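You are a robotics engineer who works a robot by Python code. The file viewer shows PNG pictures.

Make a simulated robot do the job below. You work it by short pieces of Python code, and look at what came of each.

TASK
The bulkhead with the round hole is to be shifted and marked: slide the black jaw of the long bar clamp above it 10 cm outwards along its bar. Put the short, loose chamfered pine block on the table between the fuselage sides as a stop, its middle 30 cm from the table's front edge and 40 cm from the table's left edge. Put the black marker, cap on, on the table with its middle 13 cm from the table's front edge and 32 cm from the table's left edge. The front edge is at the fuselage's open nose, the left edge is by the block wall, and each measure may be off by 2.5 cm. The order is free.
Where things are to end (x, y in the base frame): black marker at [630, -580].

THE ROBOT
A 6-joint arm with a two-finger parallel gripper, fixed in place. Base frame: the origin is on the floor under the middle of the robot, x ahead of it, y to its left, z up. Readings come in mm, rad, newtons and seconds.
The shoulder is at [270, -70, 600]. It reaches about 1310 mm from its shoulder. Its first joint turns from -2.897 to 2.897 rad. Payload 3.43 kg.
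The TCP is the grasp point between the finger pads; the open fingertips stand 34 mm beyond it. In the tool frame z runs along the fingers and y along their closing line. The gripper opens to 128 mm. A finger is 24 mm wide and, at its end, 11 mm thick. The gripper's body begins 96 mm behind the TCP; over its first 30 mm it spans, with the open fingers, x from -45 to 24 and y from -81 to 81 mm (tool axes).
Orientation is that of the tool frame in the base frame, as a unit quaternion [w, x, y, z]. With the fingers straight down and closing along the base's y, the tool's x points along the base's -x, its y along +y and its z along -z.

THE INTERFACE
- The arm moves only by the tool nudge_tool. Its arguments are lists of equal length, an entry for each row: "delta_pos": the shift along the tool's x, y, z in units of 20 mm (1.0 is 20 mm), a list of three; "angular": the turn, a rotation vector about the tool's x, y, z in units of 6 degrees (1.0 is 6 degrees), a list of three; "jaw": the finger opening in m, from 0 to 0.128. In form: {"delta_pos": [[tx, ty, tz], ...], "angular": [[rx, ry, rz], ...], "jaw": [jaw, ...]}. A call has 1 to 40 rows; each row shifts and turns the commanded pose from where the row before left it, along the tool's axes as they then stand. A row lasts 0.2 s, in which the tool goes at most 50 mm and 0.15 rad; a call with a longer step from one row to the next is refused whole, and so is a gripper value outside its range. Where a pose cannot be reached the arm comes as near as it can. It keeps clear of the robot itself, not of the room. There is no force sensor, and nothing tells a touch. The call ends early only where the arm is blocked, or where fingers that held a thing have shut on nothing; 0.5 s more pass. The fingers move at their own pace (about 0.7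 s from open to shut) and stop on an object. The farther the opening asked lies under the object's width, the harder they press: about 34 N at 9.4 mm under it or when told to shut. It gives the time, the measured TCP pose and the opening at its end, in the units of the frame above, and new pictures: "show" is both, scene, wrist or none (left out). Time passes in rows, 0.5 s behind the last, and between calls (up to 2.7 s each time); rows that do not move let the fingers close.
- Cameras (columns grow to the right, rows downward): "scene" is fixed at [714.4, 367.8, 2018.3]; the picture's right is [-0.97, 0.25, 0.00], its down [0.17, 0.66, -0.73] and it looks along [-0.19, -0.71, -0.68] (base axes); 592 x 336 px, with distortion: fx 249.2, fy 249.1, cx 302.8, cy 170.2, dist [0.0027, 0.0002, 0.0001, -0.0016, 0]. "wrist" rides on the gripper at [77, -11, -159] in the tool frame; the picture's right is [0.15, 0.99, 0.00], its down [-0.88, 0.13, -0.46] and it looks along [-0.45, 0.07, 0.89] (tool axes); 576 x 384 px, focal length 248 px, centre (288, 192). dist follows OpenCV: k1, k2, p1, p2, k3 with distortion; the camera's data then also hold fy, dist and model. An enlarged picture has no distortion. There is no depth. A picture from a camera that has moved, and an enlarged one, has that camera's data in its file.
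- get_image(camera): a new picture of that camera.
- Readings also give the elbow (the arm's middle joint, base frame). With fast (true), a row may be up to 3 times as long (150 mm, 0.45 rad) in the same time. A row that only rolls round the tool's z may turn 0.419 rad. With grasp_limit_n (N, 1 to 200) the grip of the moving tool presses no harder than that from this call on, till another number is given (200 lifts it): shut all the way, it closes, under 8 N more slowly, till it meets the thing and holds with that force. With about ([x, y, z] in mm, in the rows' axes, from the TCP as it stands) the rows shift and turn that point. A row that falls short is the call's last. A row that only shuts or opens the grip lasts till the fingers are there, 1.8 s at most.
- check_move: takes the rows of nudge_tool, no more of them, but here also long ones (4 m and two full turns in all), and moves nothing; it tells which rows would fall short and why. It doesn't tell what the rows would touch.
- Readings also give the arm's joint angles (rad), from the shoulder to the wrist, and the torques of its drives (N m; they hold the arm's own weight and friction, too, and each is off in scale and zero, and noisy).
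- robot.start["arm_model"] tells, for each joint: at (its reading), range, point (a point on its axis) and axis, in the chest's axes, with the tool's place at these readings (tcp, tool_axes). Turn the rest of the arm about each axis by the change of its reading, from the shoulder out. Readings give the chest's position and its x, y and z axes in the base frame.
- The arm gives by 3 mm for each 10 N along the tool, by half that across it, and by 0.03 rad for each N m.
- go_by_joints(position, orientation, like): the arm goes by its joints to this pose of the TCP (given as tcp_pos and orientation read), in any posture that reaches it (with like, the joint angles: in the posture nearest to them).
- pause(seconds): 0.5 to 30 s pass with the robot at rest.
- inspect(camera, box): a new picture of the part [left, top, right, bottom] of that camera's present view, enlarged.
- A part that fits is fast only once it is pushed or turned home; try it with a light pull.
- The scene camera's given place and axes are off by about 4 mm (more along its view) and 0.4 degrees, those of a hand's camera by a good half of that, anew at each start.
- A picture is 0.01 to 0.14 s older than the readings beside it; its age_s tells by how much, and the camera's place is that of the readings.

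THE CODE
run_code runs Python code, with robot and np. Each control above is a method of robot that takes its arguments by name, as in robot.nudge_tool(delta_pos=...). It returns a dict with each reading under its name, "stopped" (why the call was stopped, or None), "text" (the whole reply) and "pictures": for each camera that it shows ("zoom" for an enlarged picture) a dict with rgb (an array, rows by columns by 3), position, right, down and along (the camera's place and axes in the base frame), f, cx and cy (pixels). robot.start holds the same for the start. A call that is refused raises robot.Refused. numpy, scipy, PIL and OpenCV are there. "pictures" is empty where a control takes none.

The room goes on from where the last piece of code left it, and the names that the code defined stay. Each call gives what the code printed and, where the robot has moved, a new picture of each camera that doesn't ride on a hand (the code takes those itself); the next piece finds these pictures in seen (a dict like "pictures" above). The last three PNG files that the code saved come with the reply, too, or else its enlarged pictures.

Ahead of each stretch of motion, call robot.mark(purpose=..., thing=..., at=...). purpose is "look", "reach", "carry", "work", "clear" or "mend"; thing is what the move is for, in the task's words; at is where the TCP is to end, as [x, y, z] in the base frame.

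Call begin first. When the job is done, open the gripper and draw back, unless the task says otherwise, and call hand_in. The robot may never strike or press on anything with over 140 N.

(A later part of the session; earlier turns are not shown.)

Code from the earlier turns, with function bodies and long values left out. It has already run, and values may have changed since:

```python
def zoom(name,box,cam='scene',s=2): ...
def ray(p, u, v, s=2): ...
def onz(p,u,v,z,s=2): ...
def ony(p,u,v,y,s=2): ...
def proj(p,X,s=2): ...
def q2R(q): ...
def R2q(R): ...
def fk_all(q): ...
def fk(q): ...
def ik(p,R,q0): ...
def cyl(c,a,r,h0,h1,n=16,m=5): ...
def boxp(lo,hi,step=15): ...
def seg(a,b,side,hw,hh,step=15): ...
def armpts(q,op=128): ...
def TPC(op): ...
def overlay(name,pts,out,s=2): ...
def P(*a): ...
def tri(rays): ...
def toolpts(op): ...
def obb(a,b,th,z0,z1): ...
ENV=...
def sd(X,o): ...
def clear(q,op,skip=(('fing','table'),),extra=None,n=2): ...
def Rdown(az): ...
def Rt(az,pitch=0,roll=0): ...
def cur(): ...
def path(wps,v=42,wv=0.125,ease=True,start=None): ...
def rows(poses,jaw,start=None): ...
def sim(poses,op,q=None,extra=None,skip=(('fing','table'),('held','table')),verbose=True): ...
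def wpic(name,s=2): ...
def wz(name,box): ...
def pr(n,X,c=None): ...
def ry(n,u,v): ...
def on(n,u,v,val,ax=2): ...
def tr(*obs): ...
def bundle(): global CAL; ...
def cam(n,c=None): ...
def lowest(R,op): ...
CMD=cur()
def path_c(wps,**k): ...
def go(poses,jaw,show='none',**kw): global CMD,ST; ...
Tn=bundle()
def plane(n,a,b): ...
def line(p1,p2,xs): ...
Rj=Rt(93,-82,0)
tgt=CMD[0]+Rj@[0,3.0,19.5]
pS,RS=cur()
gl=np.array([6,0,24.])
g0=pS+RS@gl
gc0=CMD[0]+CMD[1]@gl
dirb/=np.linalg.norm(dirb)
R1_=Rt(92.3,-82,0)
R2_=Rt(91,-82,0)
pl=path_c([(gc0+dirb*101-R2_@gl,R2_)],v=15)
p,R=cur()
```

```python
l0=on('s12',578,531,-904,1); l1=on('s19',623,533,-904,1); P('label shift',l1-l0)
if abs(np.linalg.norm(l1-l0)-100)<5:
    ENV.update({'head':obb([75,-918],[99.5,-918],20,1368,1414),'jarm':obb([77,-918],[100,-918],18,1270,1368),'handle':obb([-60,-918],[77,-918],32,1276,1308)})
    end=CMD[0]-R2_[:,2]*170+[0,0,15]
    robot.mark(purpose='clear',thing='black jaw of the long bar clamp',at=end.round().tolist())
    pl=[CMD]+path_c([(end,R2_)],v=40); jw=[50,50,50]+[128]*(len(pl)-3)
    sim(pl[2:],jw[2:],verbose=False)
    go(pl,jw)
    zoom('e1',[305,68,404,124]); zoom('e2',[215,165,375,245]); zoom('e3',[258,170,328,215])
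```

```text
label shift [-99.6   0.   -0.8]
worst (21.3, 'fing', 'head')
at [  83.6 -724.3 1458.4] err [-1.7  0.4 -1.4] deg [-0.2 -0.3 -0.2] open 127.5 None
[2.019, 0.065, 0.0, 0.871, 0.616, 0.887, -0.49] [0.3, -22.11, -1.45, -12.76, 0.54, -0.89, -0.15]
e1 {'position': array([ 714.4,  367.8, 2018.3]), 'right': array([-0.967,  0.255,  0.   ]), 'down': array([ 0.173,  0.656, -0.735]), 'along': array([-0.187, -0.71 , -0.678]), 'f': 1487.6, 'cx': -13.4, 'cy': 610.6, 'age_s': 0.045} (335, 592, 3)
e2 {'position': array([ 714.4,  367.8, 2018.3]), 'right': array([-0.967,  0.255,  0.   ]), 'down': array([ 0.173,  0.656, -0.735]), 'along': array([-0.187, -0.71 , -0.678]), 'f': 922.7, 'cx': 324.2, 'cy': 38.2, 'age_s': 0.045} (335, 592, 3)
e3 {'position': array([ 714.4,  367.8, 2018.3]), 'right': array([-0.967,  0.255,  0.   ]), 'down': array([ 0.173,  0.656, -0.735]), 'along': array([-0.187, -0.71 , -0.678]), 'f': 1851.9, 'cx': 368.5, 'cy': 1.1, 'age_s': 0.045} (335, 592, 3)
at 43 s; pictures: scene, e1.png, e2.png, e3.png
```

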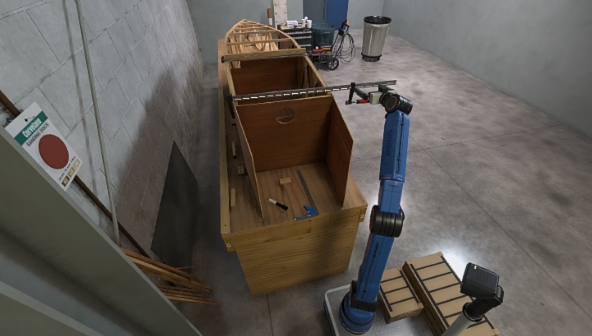

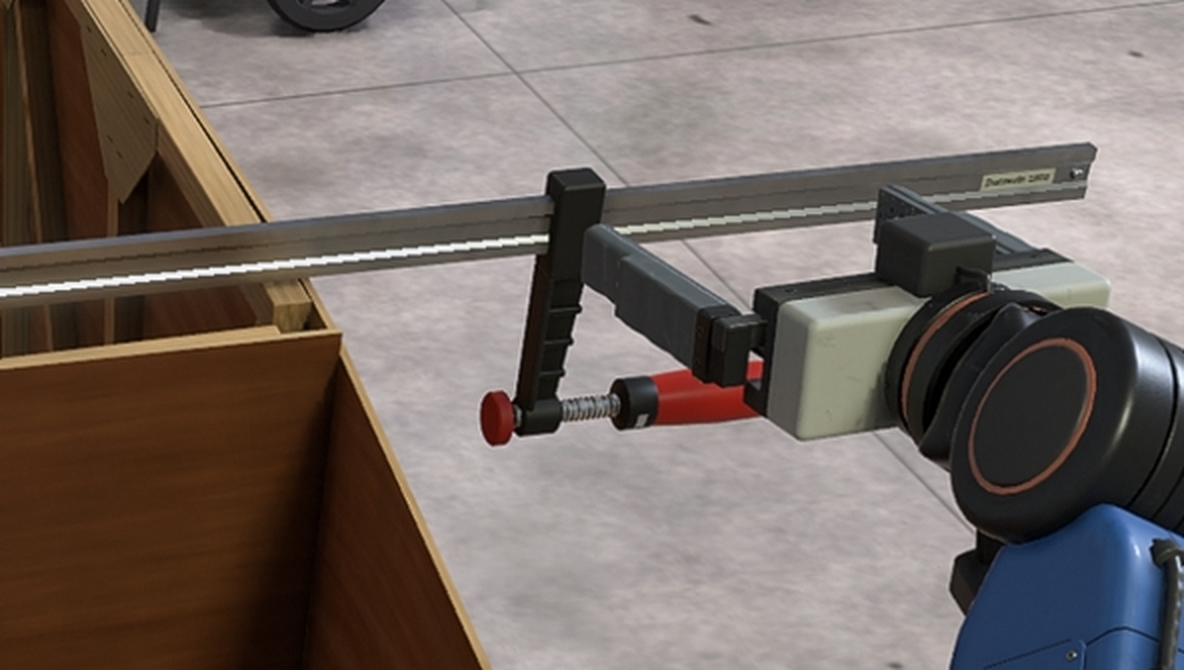

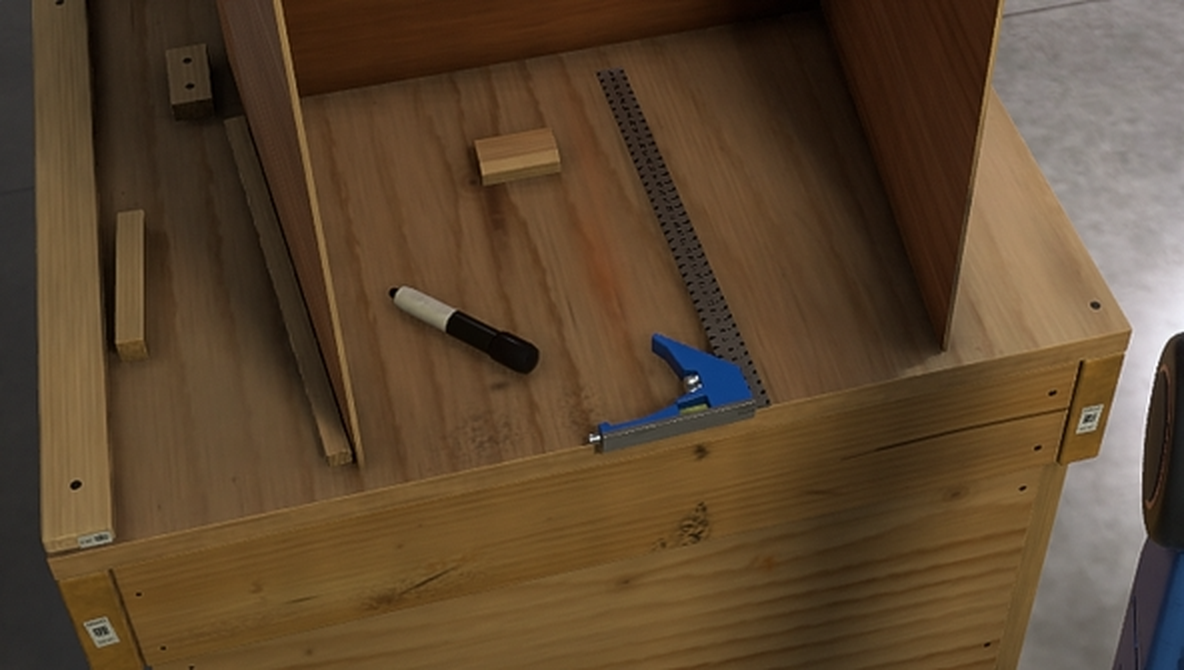

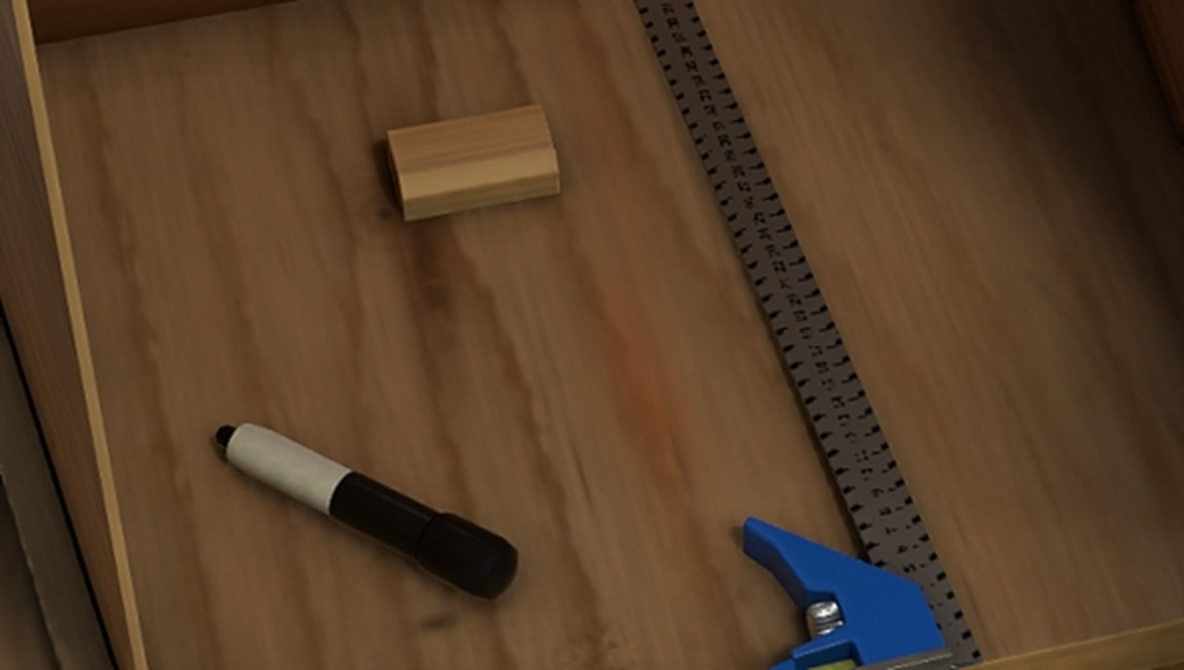

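```python
cL=on('e2',48,559,Tn); cR=on('e2',1131,331,Tn); far=on('z5',162,10,Tn); P('corners',cL,cR,'left edge far',far)
b=np.mean([on('e3',406,220,Tn),on('e3',559,193,Tn),on('e3',388,131,Tn+20.5),on('e3',541,105,Tn+20.5)],0)
m=(on('e3',222,433,Tn+9)+on('e3',503,573,Tn+13))/2
def dist(X,a,c): d=(c-a)[:2]; d/=np.linalg.norm(d); v=(X-a)[:2]; return abs(d[0]*v[1]-d[1]*v[0])
for n,X in (('block',b),('marker',m)): P(n,X,'front',dist(X,cL,cR),'left',dist(X,cL,far))
P('jaw',on('e1',642,420,-904,1)-on('z3',458,441,-904,1))
```

```text
corners [ 947.7 -449.6  879.7] [ 115.2 -448.1  879.7] left edge far [  946.  -2465.2   879.7]
block [ 547.7 -750.7  890. ] front 301.8 left 399.8
marker [ 628.1 -577.7  890.7] front 128.6 left 319.5
jaw [-100.4    0.    -1.7]
at 43 s; pictures: none, as the robot has not moved
```

Request:
hand_in()

```text
Handed in.
```

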